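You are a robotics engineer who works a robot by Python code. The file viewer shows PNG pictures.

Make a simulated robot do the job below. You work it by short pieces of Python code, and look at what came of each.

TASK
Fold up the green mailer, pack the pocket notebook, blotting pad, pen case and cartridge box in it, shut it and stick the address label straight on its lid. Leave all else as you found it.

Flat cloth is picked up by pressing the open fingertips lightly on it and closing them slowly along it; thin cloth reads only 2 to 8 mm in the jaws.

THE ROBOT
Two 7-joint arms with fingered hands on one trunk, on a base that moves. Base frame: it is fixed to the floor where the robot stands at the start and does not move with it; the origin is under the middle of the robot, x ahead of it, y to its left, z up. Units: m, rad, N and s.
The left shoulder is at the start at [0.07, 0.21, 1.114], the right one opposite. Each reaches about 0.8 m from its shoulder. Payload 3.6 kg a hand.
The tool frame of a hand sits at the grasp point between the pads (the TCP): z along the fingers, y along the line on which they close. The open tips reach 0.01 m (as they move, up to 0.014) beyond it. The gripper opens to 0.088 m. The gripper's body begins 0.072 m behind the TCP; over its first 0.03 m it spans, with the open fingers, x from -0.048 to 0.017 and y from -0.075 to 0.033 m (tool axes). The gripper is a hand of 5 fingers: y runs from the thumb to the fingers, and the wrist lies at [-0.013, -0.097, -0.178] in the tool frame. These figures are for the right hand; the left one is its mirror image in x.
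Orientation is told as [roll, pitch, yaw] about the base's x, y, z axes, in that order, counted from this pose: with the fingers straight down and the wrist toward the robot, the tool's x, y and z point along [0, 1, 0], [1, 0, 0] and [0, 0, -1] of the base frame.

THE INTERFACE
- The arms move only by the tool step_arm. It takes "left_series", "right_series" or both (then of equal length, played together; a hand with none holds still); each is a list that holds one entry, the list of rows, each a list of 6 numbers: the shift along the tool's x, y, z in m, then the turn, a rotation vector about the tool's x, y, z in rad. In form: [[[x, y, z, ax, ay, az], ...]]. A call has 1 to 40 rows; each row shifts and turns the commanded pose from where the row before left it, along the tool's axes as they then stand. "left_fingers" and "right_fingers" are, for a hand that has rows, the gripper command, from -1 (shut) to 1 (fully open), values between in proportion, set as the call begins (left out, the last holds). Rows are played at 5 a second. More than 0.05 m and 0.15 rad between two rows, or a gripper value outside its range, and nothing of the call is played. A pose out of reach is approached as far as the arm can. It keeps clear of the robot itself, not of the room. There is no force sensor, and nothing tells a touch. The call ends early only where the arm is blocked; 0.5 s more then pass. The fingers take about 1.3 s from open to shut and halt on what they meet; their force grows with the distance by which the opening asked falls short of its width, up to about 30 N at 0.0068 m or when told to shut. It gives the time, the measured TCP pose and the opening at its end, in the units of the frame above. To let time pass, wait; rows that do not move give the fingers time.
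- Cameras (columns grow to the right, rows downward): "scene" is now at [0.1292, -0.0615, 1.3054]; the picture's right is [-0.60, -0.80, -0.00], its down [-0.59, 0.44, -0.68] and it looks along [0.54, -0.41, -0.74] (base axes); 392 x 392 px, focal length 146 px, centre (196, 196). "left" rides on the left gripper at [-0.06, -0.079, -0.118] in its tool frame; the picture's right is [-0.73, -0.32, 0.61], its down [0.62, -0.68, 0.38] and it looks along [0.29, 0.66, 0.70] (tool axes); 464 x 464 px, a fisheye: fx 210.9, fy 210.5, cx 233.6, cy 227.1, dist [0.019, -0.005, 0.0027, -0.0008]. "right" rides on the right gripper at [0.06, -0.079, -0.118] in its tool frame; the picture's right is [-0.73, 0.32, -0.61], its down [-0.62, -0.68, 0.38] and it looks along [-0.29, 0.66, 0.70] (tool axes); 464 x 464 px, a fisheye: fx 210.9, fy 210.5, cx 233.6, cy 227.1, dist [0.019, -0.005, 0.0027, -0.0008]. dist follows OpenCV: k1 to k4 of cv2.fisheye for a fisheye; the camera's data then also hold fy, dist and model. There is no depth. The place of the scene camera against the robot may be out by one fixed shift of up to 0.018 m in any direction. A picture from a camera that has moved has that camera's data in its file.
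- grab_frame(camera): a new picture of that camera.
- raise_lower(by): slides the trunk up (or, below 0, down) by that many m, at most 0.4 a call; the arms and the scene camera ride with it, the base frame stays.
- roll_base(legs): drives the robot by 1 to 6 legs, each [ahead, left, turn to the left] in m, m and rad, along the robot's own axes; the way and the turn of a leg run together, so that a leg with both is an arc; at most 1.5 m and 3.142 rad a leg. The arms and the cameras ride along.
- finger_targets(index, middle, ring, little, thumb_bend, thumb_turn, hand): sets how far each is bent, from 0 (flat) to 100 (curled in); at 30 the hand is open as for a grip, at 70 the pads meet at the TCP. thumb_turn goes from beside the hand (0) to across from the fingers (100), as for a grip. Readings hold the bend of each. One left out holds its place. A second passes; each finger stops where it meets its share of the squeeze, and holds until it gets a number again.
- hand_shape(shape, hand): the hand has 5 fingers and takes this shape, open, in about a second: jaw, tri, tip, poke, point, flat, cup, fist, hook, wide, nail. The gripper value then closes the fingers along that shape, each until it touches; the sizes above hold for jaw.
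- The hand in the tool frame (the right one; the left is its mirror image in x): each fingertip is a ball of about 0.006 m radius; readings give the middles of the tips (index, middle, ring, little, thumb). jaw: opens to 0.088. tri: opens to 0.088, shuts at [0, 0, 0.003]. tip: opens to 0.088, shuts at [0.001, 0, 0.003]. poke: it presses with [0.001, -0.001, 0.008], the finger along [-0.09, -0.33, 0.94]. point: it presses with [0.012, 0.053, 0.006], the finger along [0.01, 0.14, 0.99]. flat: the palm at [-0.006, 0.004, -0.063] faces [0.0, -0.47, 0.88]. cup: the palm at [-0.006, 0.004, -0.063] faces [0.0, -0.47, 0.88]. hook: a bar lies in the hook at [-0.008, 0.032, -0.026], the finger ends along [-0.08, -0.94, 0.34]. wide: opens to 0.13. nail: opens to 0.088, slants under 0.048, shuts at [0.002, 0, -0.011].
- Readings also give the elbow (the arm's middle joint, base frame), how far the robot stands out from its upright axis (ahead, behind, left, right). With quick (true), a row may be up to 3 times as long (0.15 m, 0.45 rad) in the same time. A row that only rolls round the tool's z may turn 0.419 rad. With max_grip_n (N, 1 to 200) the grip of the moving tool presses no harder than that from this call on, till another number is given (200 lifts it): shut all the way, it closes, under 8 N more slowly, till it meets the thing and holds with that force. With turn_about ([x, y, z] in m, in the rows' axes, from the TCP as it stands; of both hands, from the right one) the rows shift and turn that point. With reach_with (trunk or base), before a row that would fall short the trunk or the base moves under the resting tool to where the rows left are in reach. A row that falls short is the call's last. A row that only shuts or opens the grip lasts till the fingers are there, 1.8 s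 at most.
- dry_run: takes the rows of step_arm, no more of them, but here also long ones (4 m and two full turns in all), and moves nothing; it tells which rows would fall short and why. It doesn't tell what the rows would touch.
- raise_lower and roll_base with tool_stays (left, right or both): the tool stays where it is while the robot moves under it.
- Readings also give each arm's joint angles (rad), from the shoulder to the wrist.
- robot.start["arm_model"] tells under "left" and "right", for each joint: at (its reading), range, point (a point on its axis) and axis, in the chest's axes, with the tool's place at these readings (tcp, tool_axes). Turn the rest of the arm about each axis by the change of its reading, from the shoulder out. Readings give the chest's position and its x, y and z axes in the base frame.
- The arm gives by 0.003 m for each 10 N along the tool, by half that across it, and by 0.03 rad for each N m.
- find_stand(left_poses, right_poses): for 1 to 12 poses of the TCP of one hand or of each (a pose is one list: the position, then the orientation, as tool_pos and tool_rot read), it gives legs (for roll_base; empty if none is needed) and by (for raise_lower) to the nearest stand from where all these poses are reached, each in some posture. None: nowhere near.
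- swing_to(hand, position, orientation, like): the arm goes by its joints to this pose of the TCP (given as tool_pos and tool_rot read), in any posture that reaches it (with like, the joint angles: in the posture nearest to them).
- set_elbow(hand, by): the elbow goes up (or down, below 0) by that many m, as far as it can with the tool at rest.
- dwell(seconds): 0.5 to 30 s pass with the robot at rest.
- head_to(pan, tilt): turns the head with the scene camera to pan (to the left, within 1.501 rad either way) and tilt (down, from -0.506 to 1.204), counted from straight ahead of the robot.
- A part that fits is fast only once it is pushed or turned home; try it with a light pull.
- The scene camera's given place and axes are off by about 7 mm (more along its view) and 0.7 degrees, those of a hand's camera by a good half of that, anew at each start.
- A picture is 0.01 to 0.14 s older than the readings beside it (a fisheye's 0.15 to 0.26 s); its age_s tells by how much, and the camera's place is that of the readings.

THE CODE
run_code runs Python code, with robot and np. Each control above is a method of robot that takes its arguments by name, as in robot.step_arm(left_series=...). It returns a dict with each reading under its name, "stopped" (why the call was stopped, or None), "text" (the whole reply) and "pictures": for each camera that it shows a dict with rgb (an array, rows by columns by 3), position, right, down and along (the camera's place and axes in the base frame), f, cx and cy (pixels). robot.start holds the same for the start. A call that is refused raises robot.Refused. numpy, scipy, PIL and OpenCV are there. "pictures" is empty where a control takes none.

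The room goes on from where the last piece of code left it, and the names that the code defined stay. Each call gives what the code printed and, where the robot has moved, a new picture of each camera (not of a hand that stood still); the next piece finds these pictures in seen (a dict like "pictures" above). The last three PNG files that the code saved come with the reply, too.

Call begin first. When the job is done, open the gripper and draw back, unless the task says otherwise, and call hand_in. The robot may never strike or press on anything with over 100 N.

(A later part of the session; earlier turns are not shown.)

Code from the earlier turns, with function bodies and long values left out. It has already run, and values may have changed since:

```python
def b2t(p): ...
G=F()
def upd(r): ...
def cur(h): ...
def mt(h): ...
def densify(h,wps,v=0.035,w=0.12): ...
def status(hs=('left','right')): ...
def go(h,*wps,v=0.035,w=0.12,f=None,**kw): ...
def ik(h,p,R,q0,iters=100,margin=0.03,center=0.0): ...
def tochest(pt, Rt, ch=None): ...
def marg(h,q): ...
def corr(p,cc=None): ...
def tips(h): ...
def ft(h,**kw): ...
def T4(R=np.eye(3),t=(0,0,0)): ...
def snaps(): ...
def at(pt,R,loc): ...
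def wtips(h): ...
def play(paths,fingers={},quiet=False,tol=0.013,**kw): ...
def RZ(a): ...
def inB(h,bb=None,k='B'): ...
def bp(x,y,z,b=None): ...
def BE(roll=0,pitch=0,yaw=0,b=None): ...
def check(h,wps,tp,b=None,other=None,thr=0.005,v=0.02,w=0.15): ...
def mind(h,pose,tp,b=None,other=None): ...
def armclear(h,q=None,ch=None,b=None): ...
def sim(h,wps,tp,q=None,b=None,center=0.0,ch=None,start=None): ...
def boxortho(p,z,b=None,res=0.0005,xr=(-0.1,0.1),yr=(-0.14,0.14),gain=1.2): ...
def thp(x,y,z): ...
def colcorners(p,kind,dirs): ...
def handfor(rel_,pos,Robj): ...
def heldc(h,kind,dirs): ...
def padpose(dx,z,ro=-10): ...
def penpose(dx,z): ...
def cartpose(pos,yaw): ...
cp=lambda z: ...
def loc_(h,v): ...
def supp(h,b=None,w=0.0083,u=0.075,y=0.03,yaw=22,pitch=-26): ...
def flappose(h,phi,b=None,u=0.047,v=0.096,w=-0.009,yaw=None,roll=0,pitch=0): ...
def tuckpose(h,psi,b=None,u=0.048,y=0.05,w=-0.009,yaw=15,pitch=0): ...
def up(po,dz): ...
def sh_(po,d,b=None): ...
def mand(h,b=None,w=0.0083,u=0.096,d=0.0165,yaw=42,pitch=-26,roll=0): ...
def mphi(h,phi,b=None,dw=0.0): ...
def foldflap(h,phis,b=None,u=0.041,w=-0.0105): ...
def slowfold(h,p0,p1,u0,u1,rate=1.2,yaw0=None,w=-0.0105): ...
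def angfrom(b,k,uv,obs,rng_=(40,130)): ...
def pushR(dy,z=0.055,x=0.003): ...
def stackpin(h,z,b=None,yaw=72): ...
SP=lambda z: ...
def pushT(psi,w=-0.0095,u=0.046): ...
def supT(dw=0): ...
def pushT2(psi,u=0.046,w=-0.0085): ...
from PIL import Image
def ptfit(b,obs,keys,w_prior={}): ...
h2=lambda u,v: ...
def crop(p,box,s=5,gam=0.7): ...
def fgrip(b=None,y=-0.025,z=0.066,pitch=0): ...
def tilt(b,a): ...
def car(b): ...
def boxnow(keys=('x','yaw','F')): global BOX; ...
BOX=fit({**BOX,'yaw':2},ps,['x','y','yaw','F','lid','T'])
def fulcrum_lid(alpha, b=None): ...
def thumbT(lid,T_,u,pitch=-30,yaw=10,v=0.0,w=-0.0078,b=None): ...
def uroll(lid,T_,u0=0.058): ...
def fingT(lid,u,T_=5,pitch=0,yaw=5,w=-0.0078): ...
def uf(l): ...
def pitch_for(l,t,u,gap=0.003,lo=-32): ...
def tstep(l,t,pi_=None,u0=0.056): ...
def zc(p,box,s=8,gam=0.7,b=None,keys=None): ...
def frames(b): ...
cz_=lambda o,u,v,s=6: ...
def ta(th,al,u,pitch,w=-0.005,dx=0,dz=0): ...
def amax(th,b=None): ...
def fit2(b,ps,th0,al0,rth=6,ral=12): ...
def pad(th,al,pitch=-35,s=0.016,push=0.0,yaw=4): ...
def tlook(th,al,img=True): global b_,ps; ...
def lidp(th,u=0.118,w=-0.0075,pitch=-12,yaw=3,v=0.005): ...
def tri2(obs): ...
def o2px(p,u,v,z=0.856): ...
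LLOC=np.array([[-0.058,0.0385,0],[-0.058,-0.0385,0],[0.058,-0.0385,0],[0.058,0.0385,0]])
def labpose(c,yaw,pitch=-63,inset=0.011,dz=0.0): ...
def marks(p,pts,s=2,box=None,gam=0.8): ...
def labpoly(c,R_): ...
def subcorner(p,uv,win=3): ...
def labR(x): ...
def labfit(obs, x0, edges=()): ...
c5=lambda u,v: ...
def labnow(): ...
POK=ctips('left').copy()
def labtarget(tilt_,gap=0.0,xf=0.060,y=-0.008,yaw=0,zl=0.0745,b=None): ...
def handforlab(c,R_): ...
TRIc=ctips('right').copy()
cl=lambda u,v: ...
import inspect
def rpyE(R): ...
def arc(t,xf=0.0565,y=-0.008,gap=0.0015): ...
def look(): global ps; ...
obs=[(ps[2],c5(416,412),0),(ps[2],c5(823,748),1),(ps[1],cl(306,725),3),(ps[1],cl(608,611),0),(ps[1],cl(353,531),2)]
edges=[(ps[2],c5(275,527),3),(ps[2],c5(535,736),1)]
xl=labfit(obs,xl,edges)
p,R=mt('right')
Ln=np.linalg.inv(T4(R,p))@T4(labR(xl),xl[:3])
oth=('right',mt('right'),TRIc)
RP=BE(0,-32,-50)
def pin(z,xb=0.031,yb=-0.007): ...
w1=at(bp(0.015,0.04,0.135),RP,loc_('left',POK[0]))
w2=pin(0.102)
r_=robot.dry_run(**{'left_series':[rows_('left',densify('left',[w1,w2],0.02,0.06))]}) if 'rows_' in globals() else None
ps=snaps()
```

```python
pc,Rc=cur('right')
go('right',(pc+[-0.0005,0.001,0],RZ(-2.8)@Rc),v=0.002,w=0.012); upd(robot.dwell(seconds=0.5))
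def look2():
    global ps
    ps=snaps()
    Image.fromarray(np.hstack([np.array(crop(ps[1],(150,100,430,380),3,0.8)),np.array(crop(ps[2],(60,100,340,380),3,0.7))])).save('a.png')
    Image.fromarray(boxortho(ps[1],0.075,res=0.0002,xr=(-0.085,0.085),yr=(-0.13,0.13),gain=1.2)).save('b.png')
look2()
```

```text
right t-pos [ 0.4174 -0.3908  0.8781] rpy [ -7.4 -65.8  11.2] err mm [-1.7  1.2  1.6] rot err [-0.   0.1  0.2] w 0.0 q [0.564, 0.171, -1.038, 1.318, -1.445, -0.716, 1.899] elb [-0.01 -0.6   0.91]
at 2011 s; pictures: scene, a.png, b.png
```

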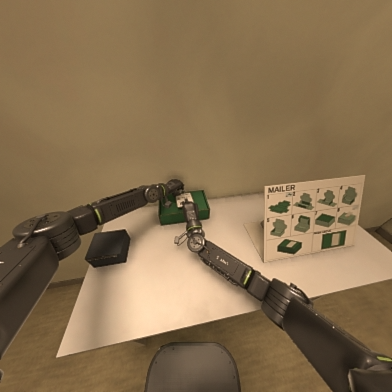

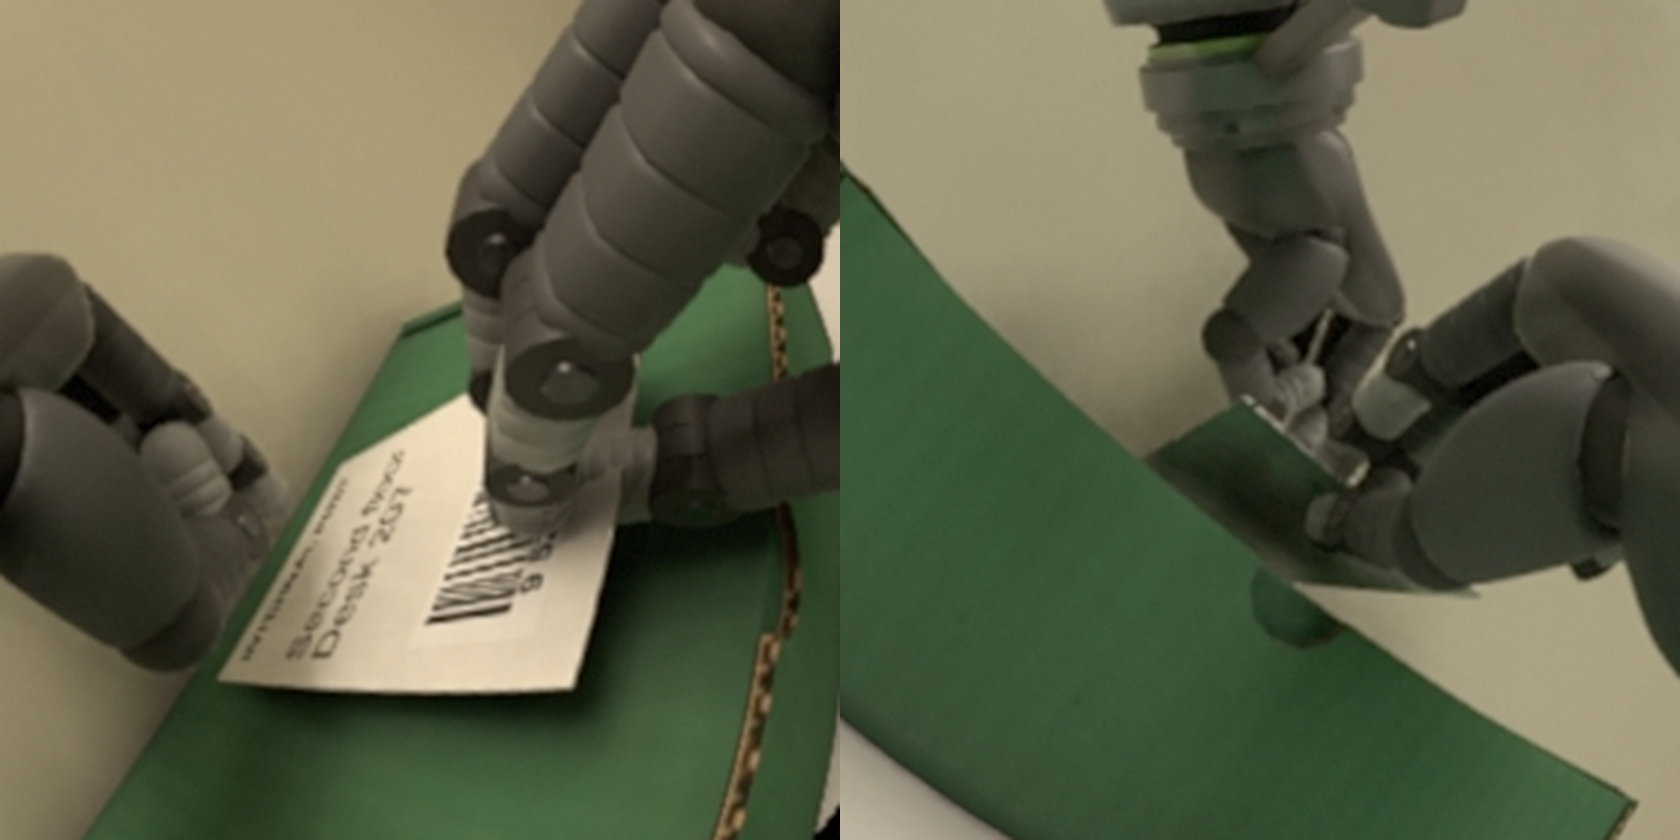

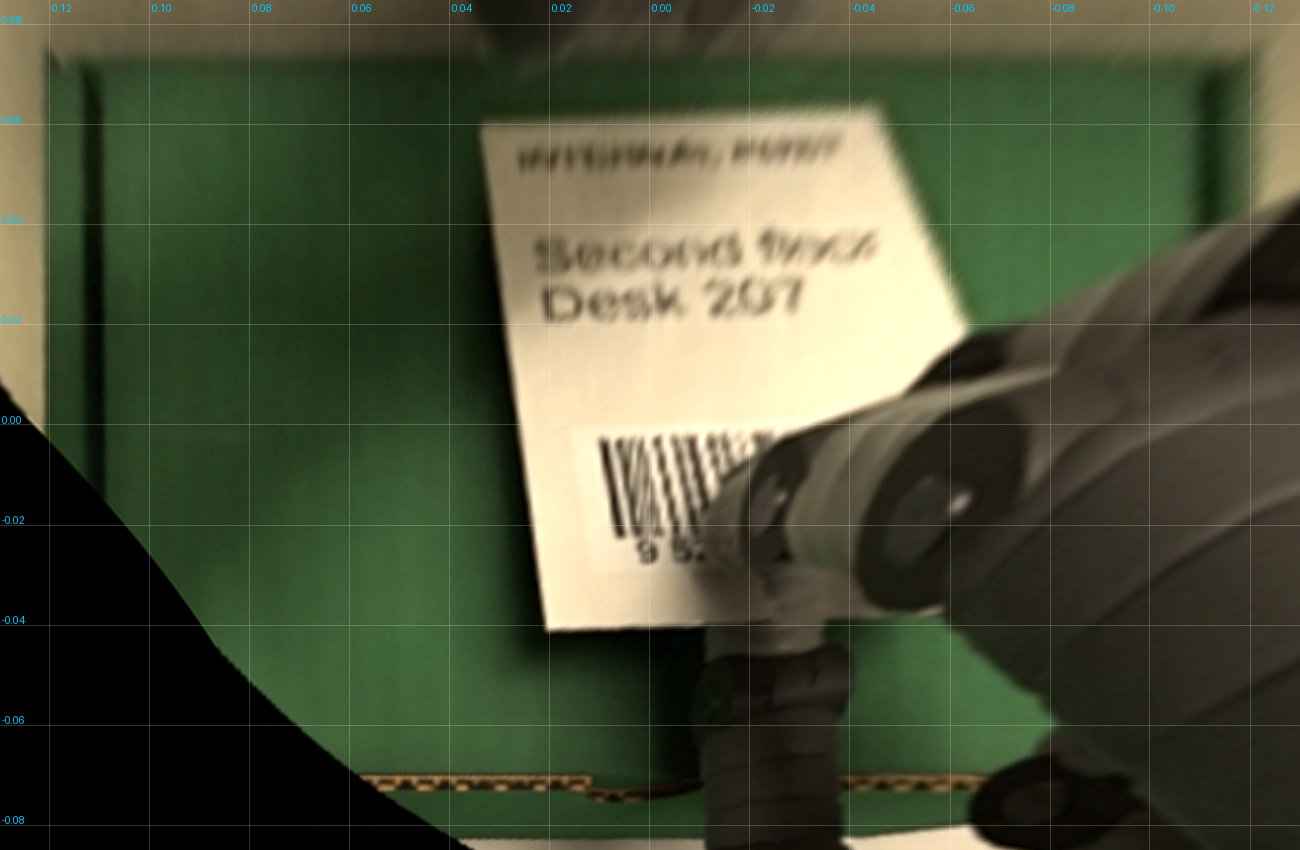

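```python
a=np.array(crop(ps[1],(210,205,370,345),6,0.8)); b_=np.array(crop(ps[2],(140,205,300,345),6,0.6))
Image.fromarray(np.hstack([a,b_])).save('a.png')
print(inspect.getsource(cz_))
print(inB(b2t(np.array(ps[1]['position']))) if 'inB' in globals() else '')
```

```text
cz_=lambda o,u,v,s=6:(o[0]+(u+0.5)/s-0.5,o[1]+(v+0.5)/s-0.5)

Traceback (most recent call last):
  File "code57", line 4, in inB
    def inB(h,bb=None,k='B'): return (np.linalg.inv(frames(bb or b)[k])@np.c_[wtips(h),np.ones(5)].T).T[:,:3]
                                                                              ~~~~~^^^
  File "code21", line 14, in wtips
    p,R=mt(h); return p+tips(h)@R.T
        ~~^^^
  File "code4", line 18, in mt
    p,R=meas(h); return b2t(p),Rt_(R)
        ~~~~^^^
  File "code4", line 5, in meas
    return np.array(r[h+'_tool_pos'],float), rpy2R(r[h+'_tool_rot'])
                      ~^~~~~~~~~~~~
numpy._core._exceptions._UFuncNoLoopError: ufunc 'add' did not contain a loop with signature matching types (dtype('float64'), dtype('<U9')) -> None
at 2011 s; pictures: a.png
```

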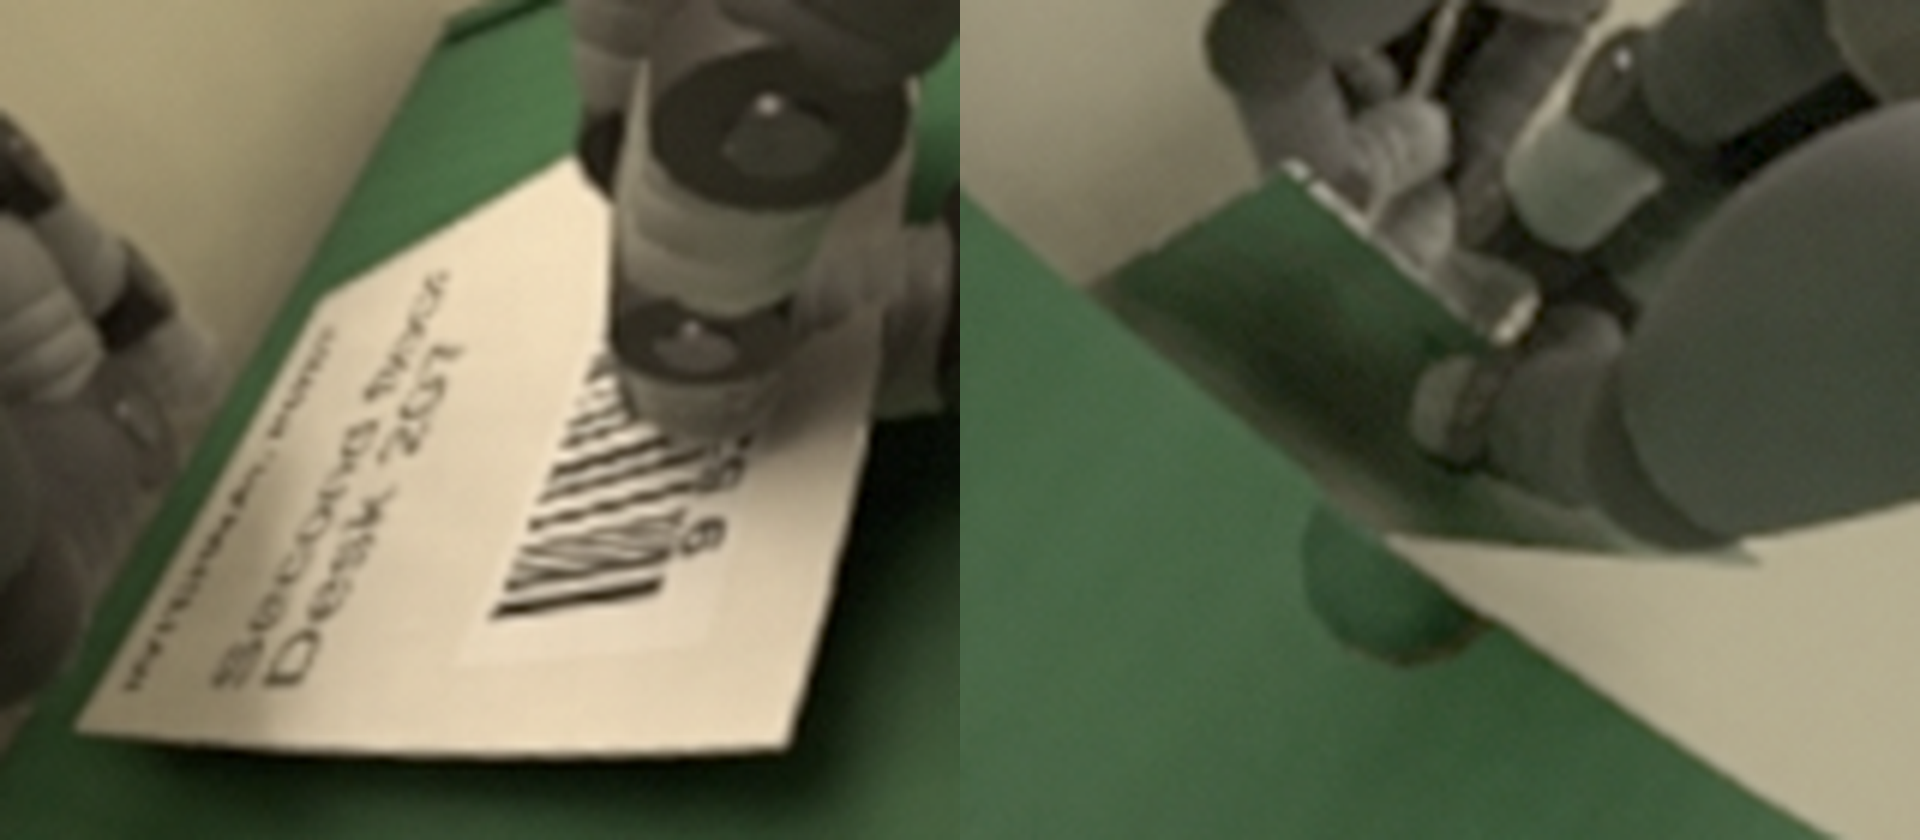

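```python
A_=lambda u,v:cz_((210,205),u,v,6); B_=lambda u,v:cz_((140,205),u-960,v,6)
oL_=[(ps[1],A_(73,731),3),(ps[1],A_(788,750),0),(ps[1],A_(323,298),2)]
eL_=[(ps[1],A_(572,157),1),(ps[1],A_(450,225),1),(ps[1],A_(872,400),0),(ps[1],A_(918,90),0),(ps[1],A_(430,754),3)]
x1=labfit(oL_,xl,eL_); print((LLOC@labR(x1).T+x1[:3]).round(4))
oR_=[(ps[2],B_(1286,166),0),(ps[2],B_(1764,565),1)]; eR_=[(ps[2],B_(1090,290),3),(ps[2],B_(1388,535),1)]
x2=labfit(oL_+oR_,xl,eL_+eR_); print((LLOC@labR(x2).T+x2[:3]).round(4))
print(b2t(np.array(corr(ps[1])['position']))-bp(0,0,0.075))
```

```text
label [ 0.4653 -0.3909  0.8679 -0.5402 11.4427  3.2294] res [ 0.4 -0.1 -0.4 -0.1 -0.5  0.3 -0.4  0.1 -0.2 -0.4 -0.1]
[[ 0.4063 -0.3557  0.879 ]
 [ 0.4108 -0.4326  0.8797]
 [ 0.5243 -0.4262  0.8567]
 [ 0.5198 -0.3493  0.856 ]]
label [ 0.4664 -0.392   0.8665 -0.7241 11.0921  3.0911] res [ 1.4 -0.9 -0.1 -0.7 -0.1  0.1 -0.7 -0.  -1.4 -1.2  0.2  0.4 -0.3 -0.5  0.7  1.4 -1. ]
[[ 0.4074 -0.3566  0.8772]
 [ 0.4117 -0.4335  0.8782]
 [ 0.5254 -0.4274  0.8558]
 [ 0.5211 -0.3505  0.8549]]
[-0.0954  0.0532  0.086 ]
at 2011 s; pictures: none, as the robot has not moved
```

```python
pc,Rc=cur('right')
go('right',(pc+[0,0.003,-0.0005],RZ(-0.7)@Rc),v=0.0015,w=0.012); upd(robot.dwell(seconds=0.5))
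look2()
```

```text
right t-pos [ 0.4167 -0.3881  0.8772] rpy [ -7.6 -65.7  10.3] err mm [-2.4  1.   1.2] rot err [-0.1  0.2 -0.1] w 0.0 q [0.559, 0.154, -1.035, 1.311, -1.44, -0.731, 1.874] elb [-0.01 -0.6   0.91]
at 2012 s; pictures: scene, right, a.png, b.png
```

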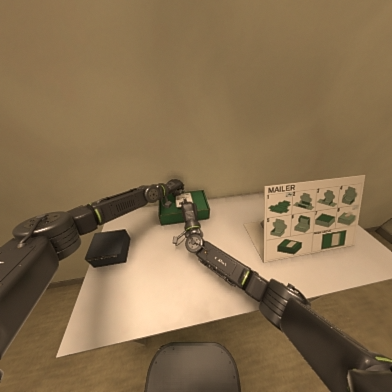

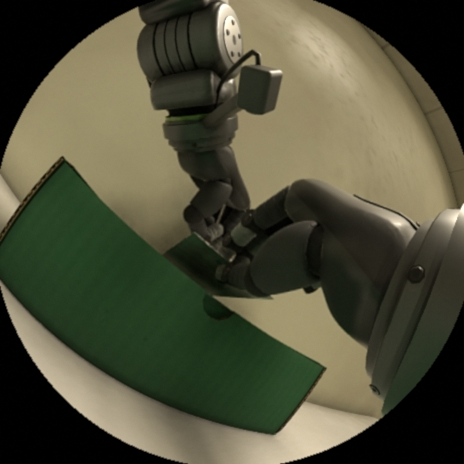

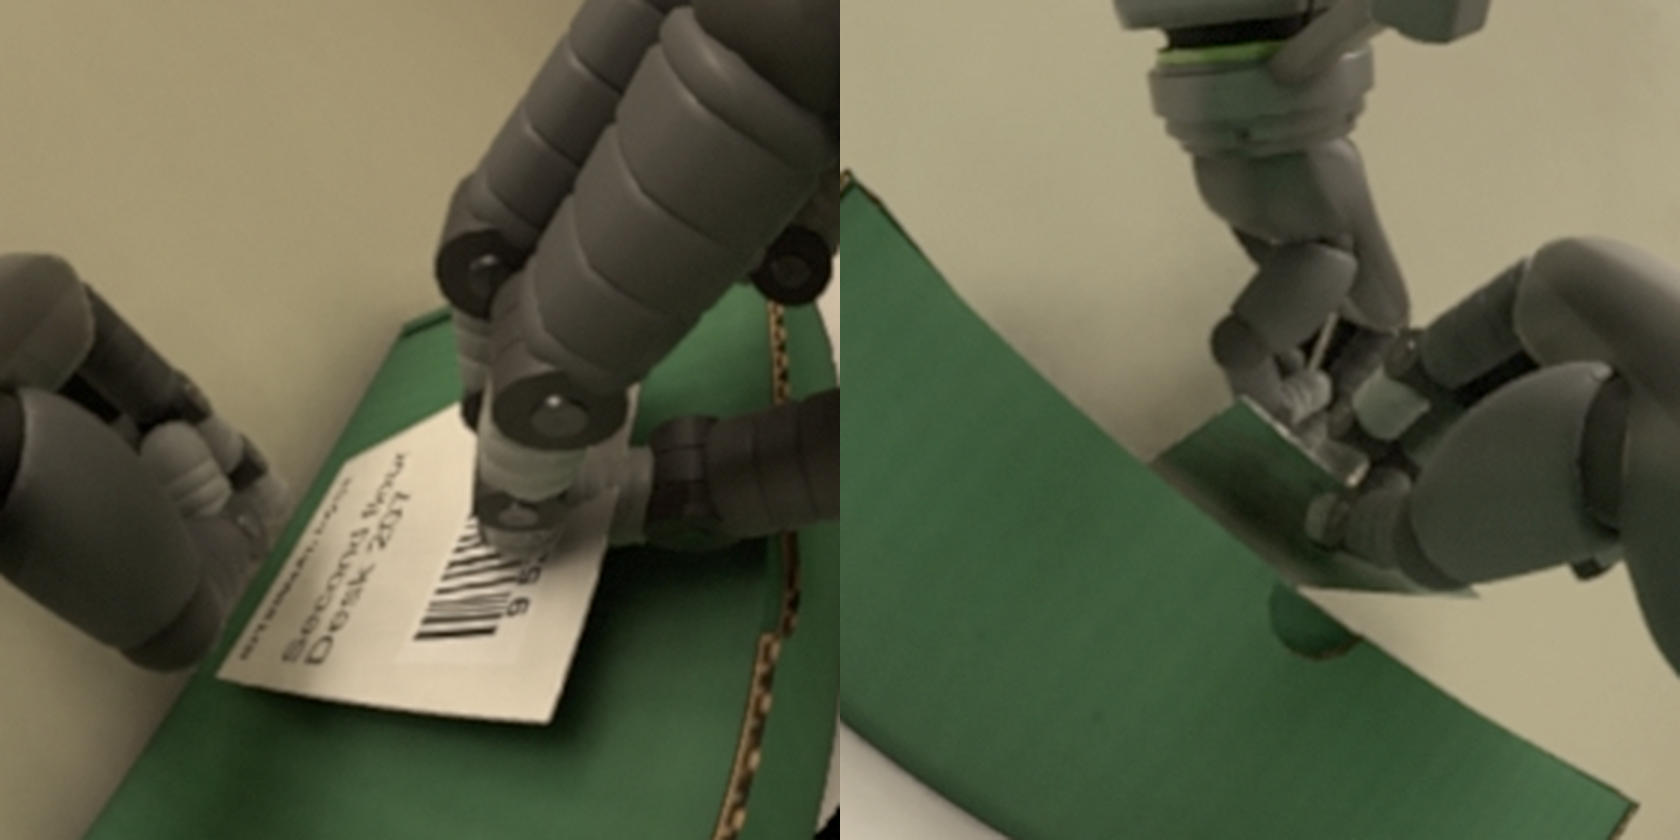

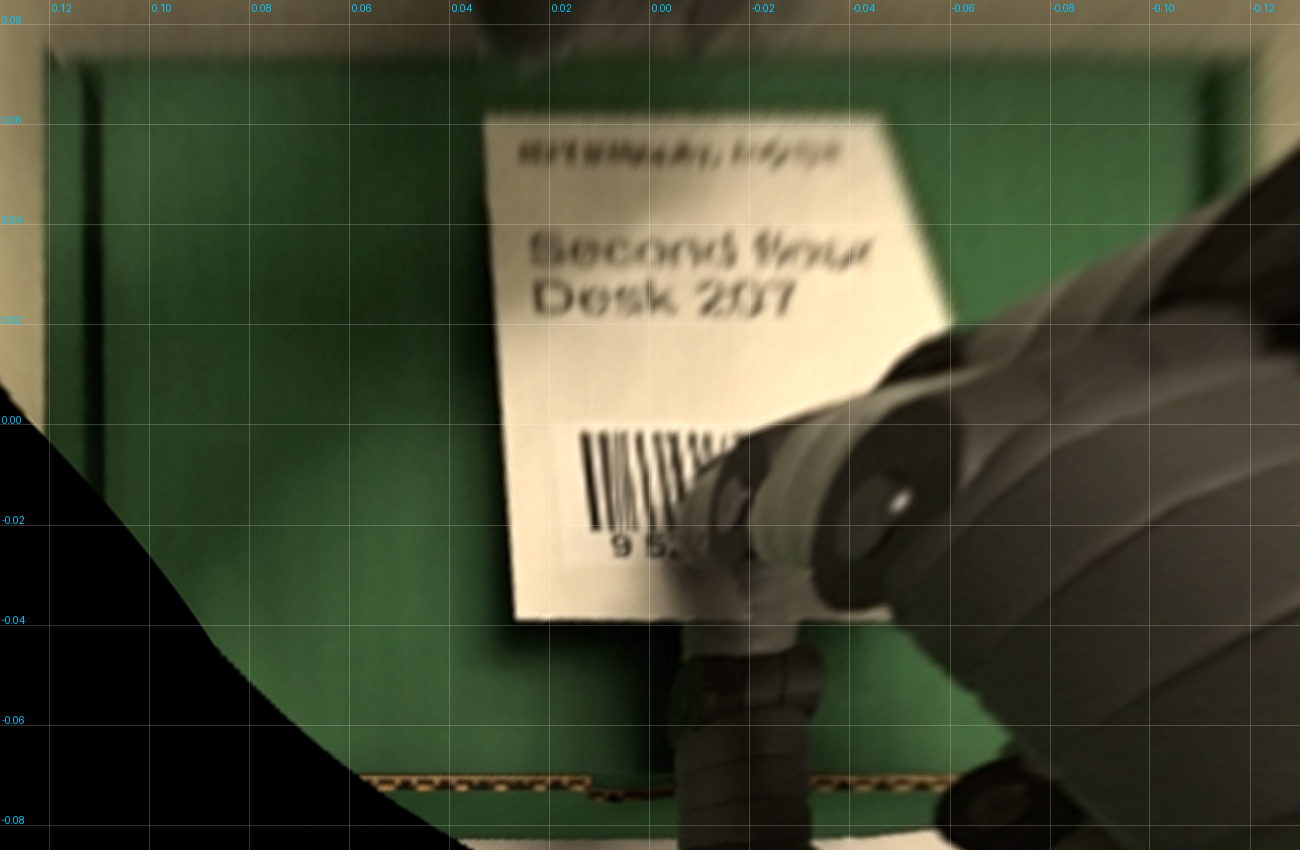

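```python
def tipb(h='left',i=0):
    return (np.linalg.inv(frames(BOX)['base'])@np.r_[wtips(h)[i],1])[:3]
for z in (0.094,0.091,0.089,0.087):
    go('left',pin(z),v=0.003,w=0.02,quiet=True)
    p,R=mt('left'); print(z,'tip',tipb().round(4),'err',((p-cur('left')[0])*1000).round(1),tips('left')[0],G.r['left_bend'][0],'| right thumb',tips('right')[4],((mt('right')[0]-cur('right')[0])*1000).round(1))
look2()
```

```text
0.094 tip [ 0.0356 -0.0063  0.0938] err [ 2.1  3.1 -0.7] [-0.0025  0.0009  0.0026] 71.0 | right thumb [-0.0001 -0.0052  0.0037] [-2.3  1.1  1.2]
0.091 tip [ 0.0342 -0.0065  0.0911] err [ 0.7  2.9 -0.4] [-0.0025  0.0009  0.0026] 71.0 | right thumb [-0.0001 -0.0052  0.0037] [-2.3  1.1  1.2]
0.089 tip [ 0.0348 -0.0082  0.0892] err [ 1.3  1.2 -0.3] [-0.0025  0.0009  0.0026] 71.0 | right thumb [-0.0001 -0.0052  0.0037] [-2.3  1.1  1.2]
0.087 tip [ 0.0341 -0.0081  0.0878] err [0.7 1.3 0.3] [-0.0025  0.0009  0.0026] 71.0 | right thumb [-0.0001 -0.0052  0.0037] [-2.3  1.1  1.2]
at 2015 s; pictures: scene, left, a.png, b.png
```

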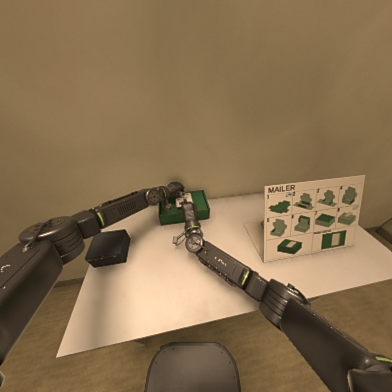

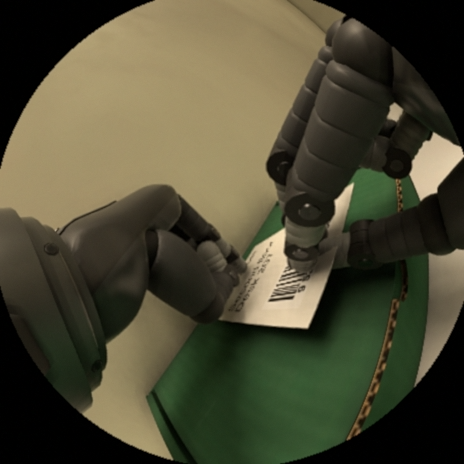

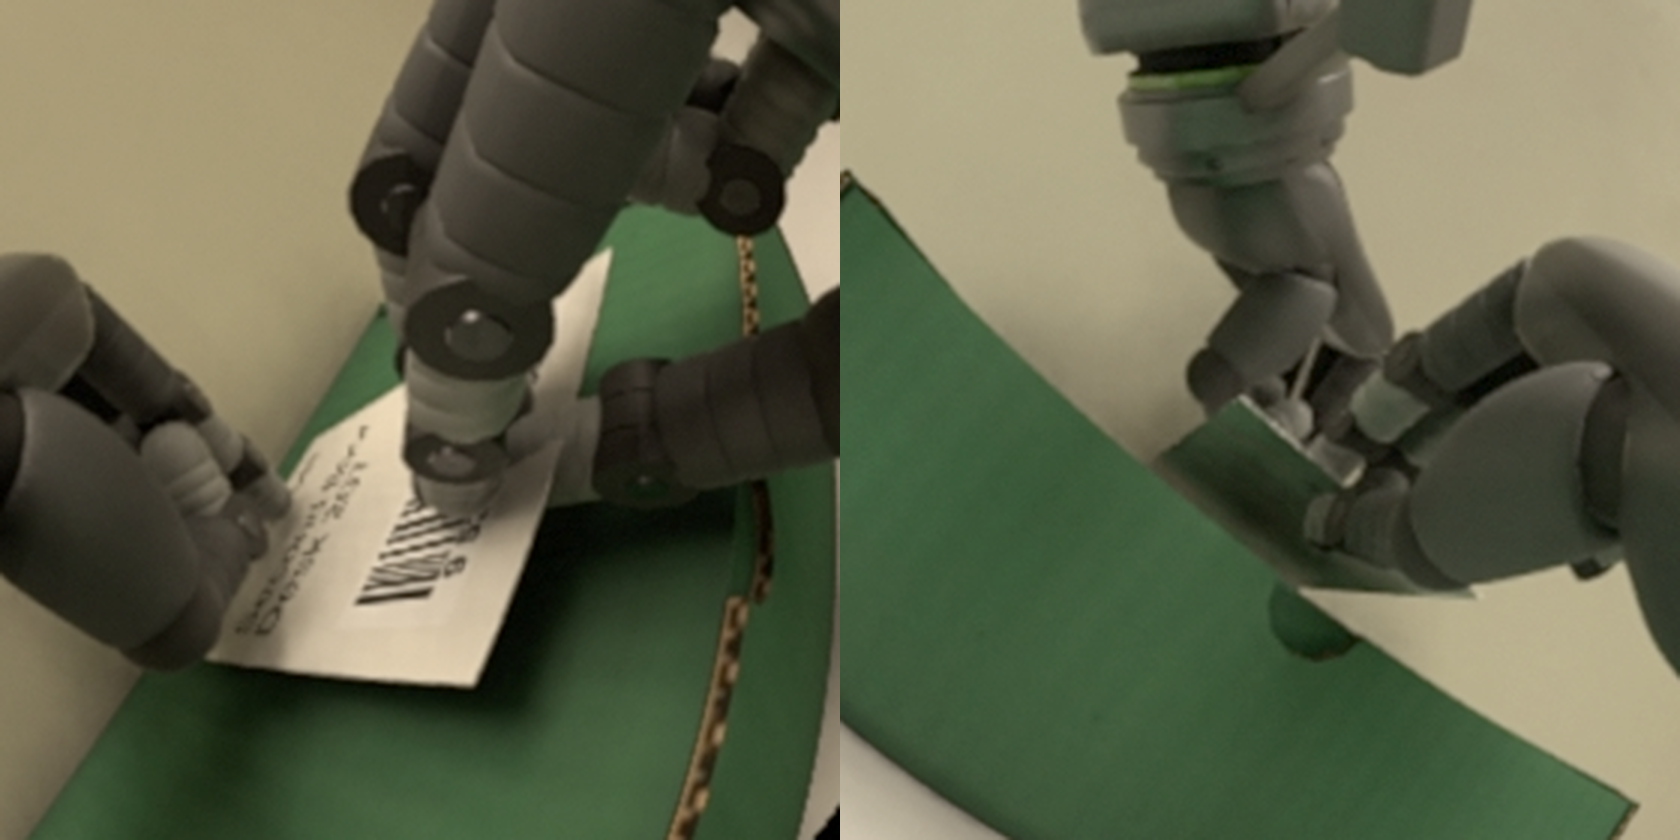

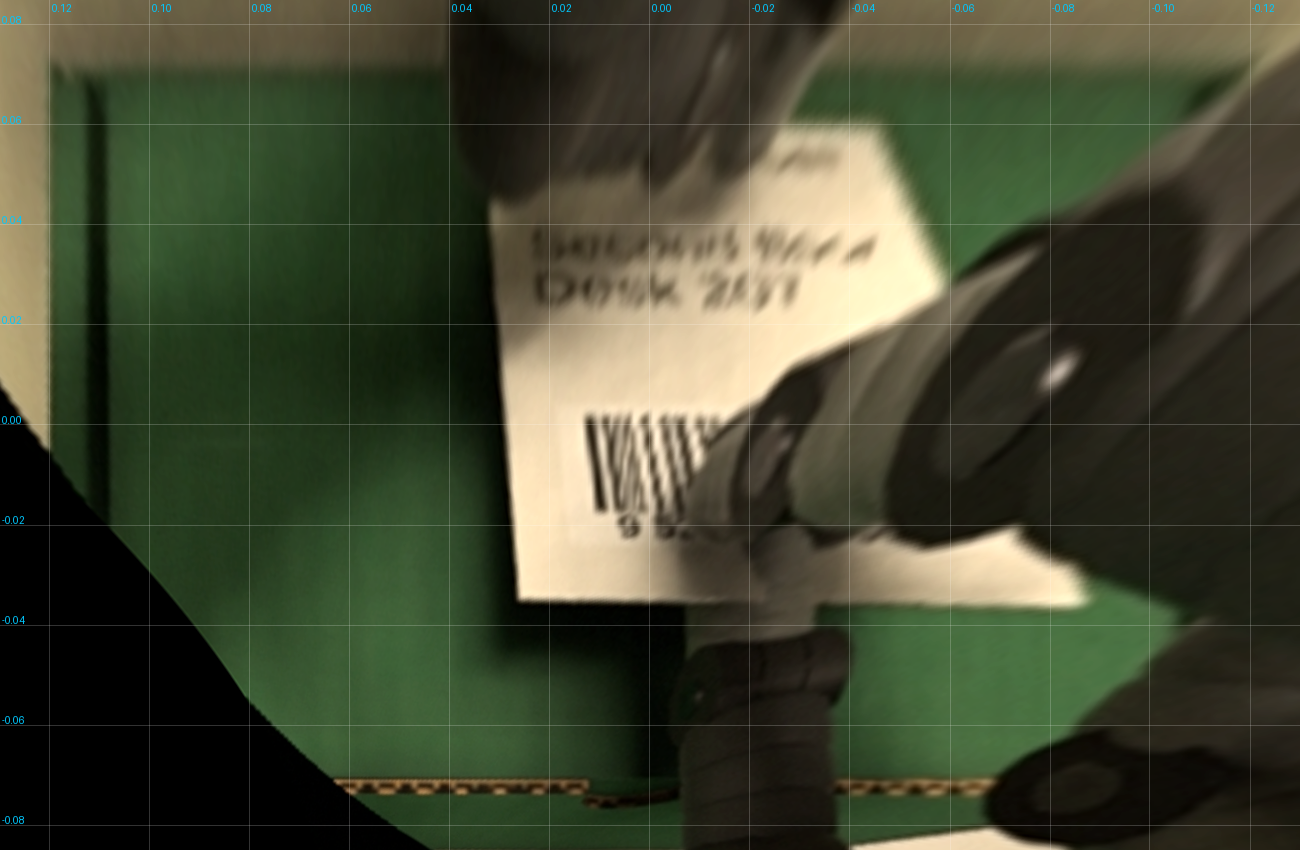

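```python
def rep(z=''):
    p,R=mt('left'); print(z,'tip',tipb().round(4),'err',((p-cur('left')[0])*1000).round(1),tips('left')[0],G.r['left_bend'][0],'| right thumb',tips('right')[4],((mt('right')[0]-cur('right')[0])*1000).round(1))
for z in (0.0855,0.084):
    go('left',pin(z),v=0.003,w=0.02,quiet=True); rep(z)
look2()
```

```text
0.0855 tip [ 0.0351 -0.0087  0.0856] err [ 1.6  0.7 -0.4] [-0.0025  0.0009  0.0026] 71.0 | right thumb [-0.0001 -0.0052  0.0037] [-2.4  1.   1.2]
0.084 tip [ 0.0351 -0.0074  0.0839] err [0.7 2.  0.5] [-0.0018  0.0009  0.0038] 71.0 | right thumb [-0.0001 -0.0052  0.0037] [-2.4  1.   1.2]
at 2016 s; pictures: scene, left, a.png, b.png
```

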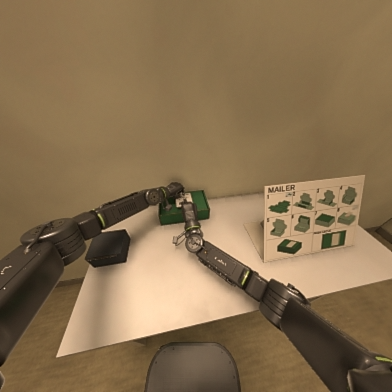

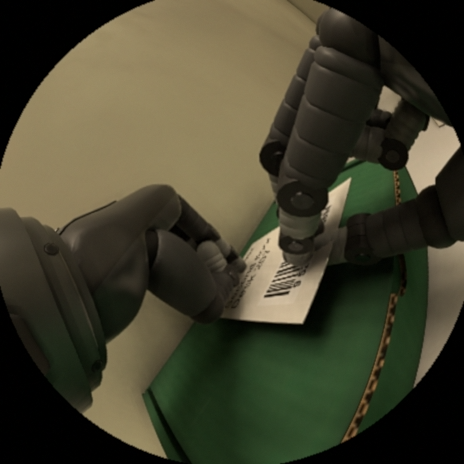

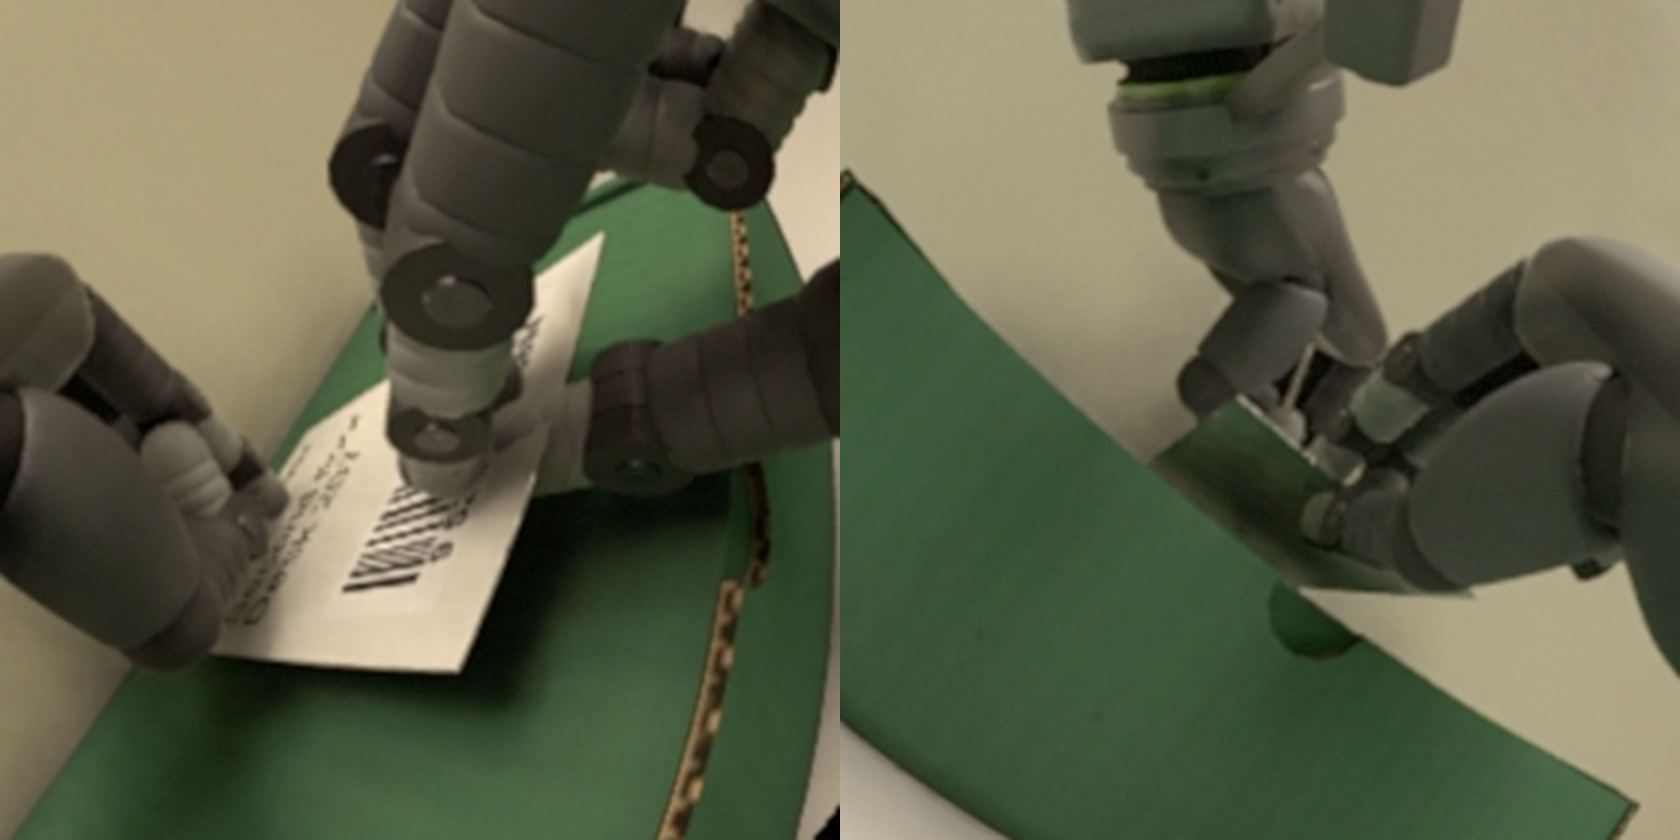

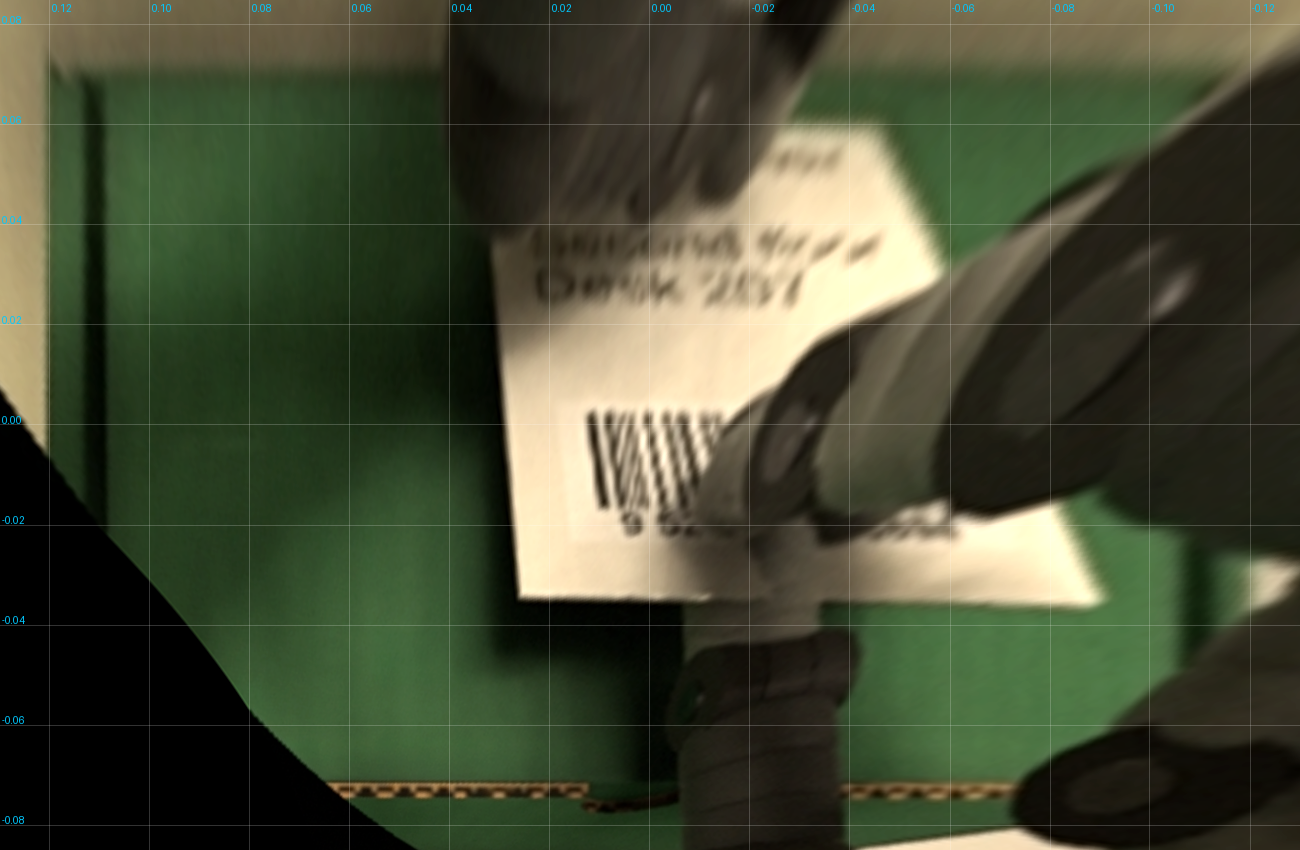

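```python
go('left',pin(0.0825),v=0.003,w=0.02,quiet=True); rep()
ft('right',index=60,middle=60); rep(); print(tips('right'),G.r['right_bend'])
look2()
```

```text
tip [ 0.0357 -0.0074  0.0833] err [1.3 2.1 1.3] [-0.0018  0.0009  0.0038] 70.0 | right thumb [-0.0001 -0.0052  0.0037] [-2.4  1.   1.1]
 tip [ 0.0345 -0.0072  0.0837] err [1.4 1.8 1.2] [-0.0025  0.0001  0.0027] 71.0 | right thumb [ 0.0001 -0.0069  0.0027] [-2.6  1.   1.1]
[[ 0.0078  0.0104  0.0033]
 [-0.0045  0.0105  0.0031]
 [-0.0208 -0.002  -0.0549]
 [-0.0298 -0.0048 -0.0592]
 [ 0.0001 -0.0069  0.0027]] [65.0, 66.0, 100.0, 100.0, 70.0, 100.0]
at 2018 s; pictures: scene, right, a.png, b.png
```

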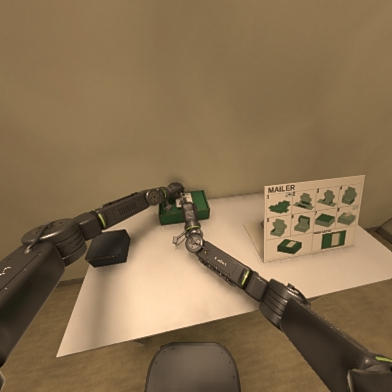

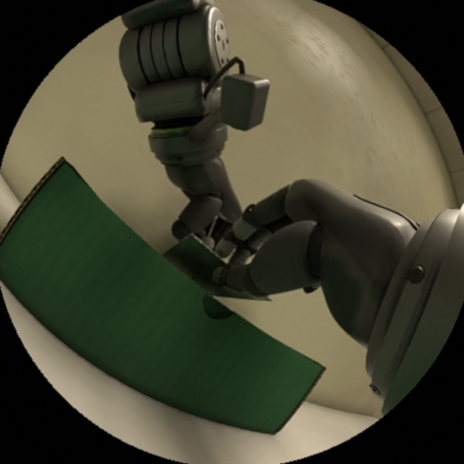

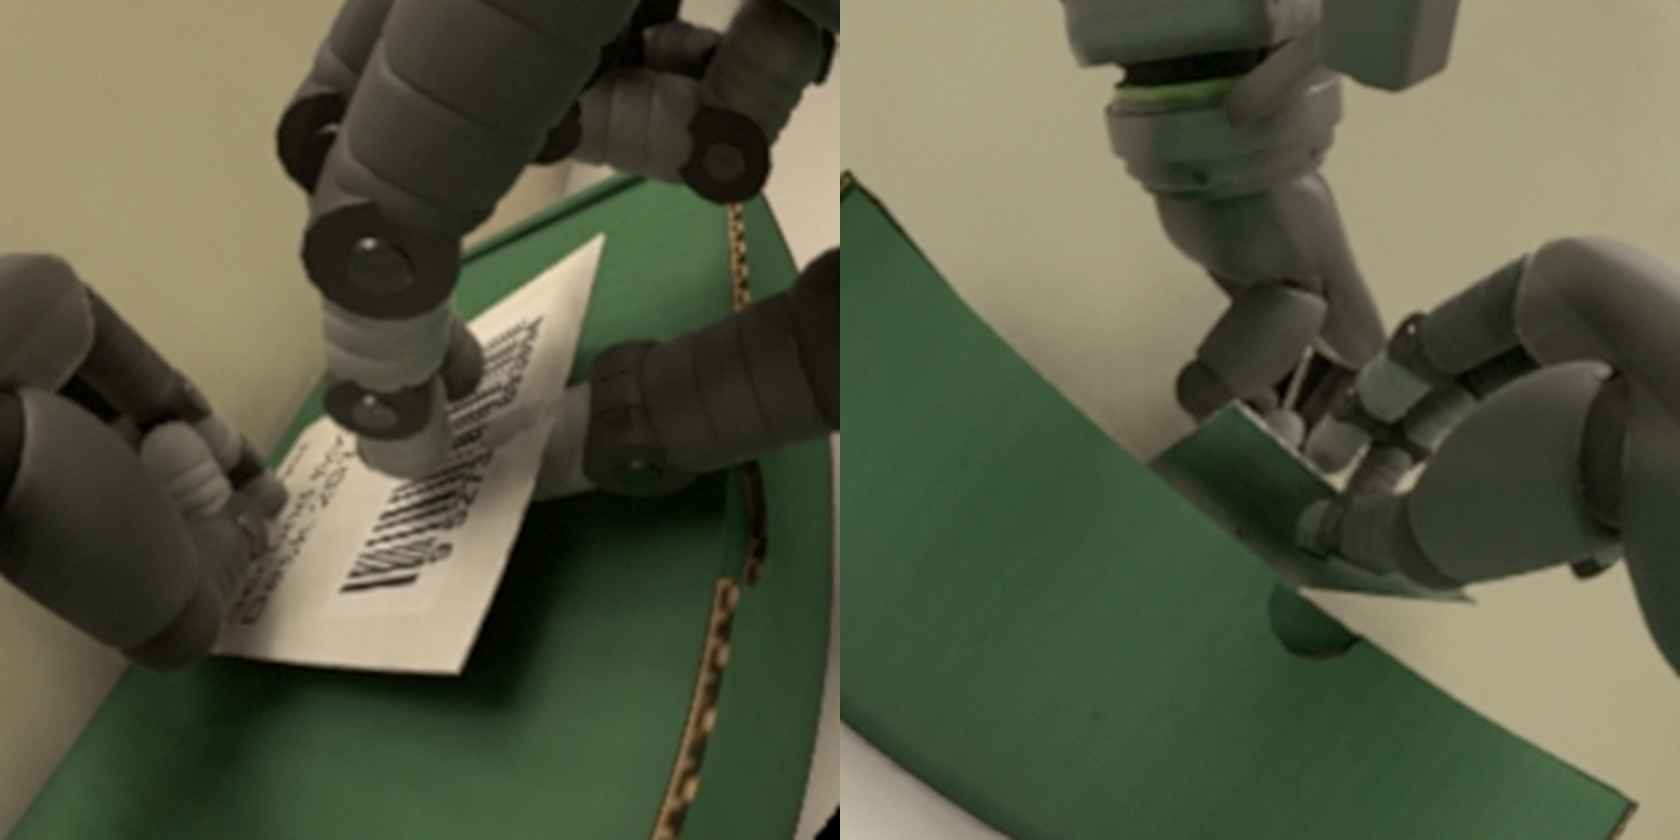

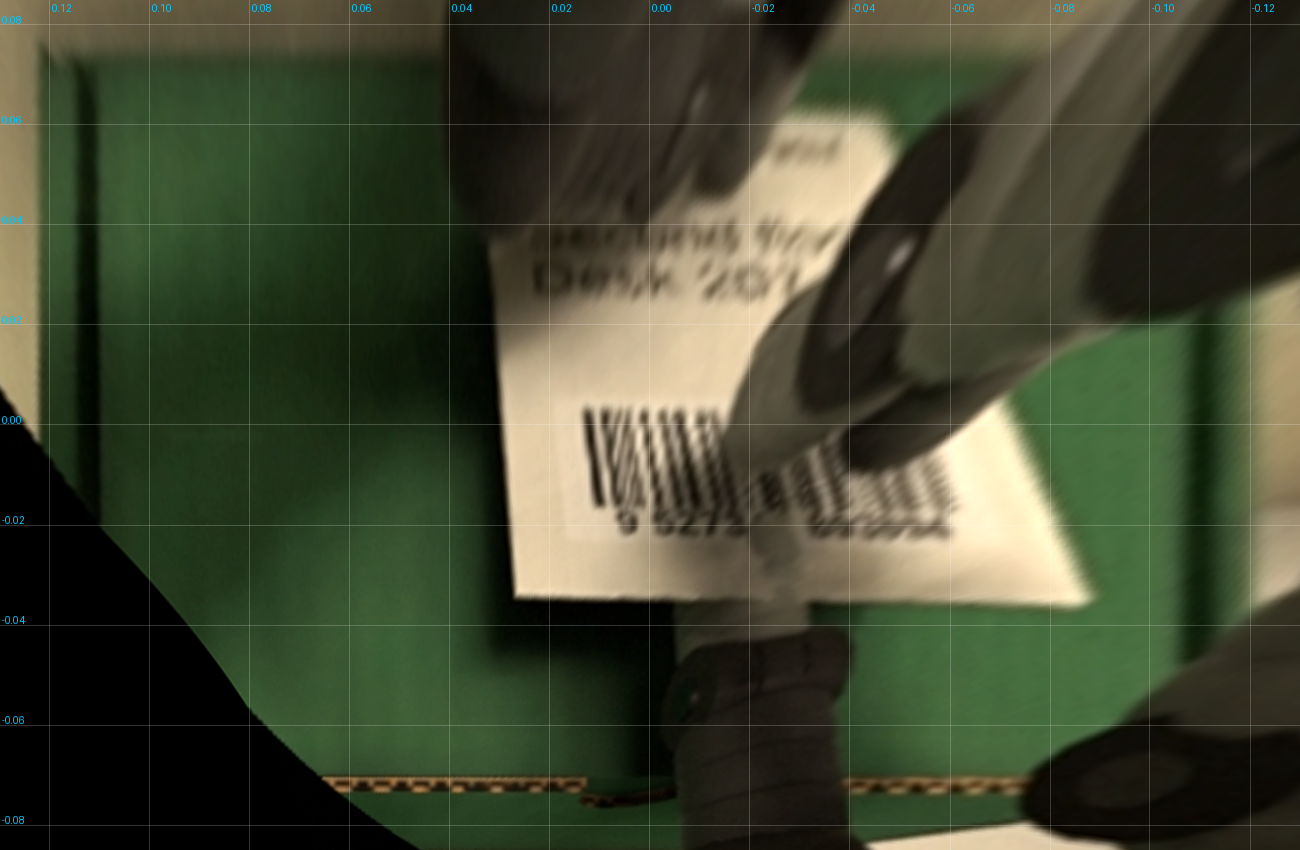

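```python
ft('right',index=56,middle=56)
pc,Rc=cur('right'); dx=RZ(BOX['yaw'])@np.array([-1,0,0.])
ds=[0.002,0.004,0.006,0.008,0.010,0.012,0.014,0.016,0.018,0.020,0.022,0.025,0.028,0.032,0.036,0.040]
zs=[0.0825,0.0823,0.082,0.0818,0.0815,0.081,0.0805,0.080,0.0795,0.079,0.0785,0.078,0.078,0.078,0.078,0.078]
play({'right':[(pc+dx*d,Rc) for d in ds[:8]],'left':[pin(z) for z in zs[:8]]},quiet=True); rep()
look2()
```

```text
tip [ 0.0343 -0.0062  0.0816] err [0.9 2.  1.4] [-0.0018  0.      0.0023] 71.0 | right thumb [ 0.0001 -0.0069  0.0027] [-0.5  1.1  1.8]
at 2021 s; pictures: scene, right, a.png, b.png
```

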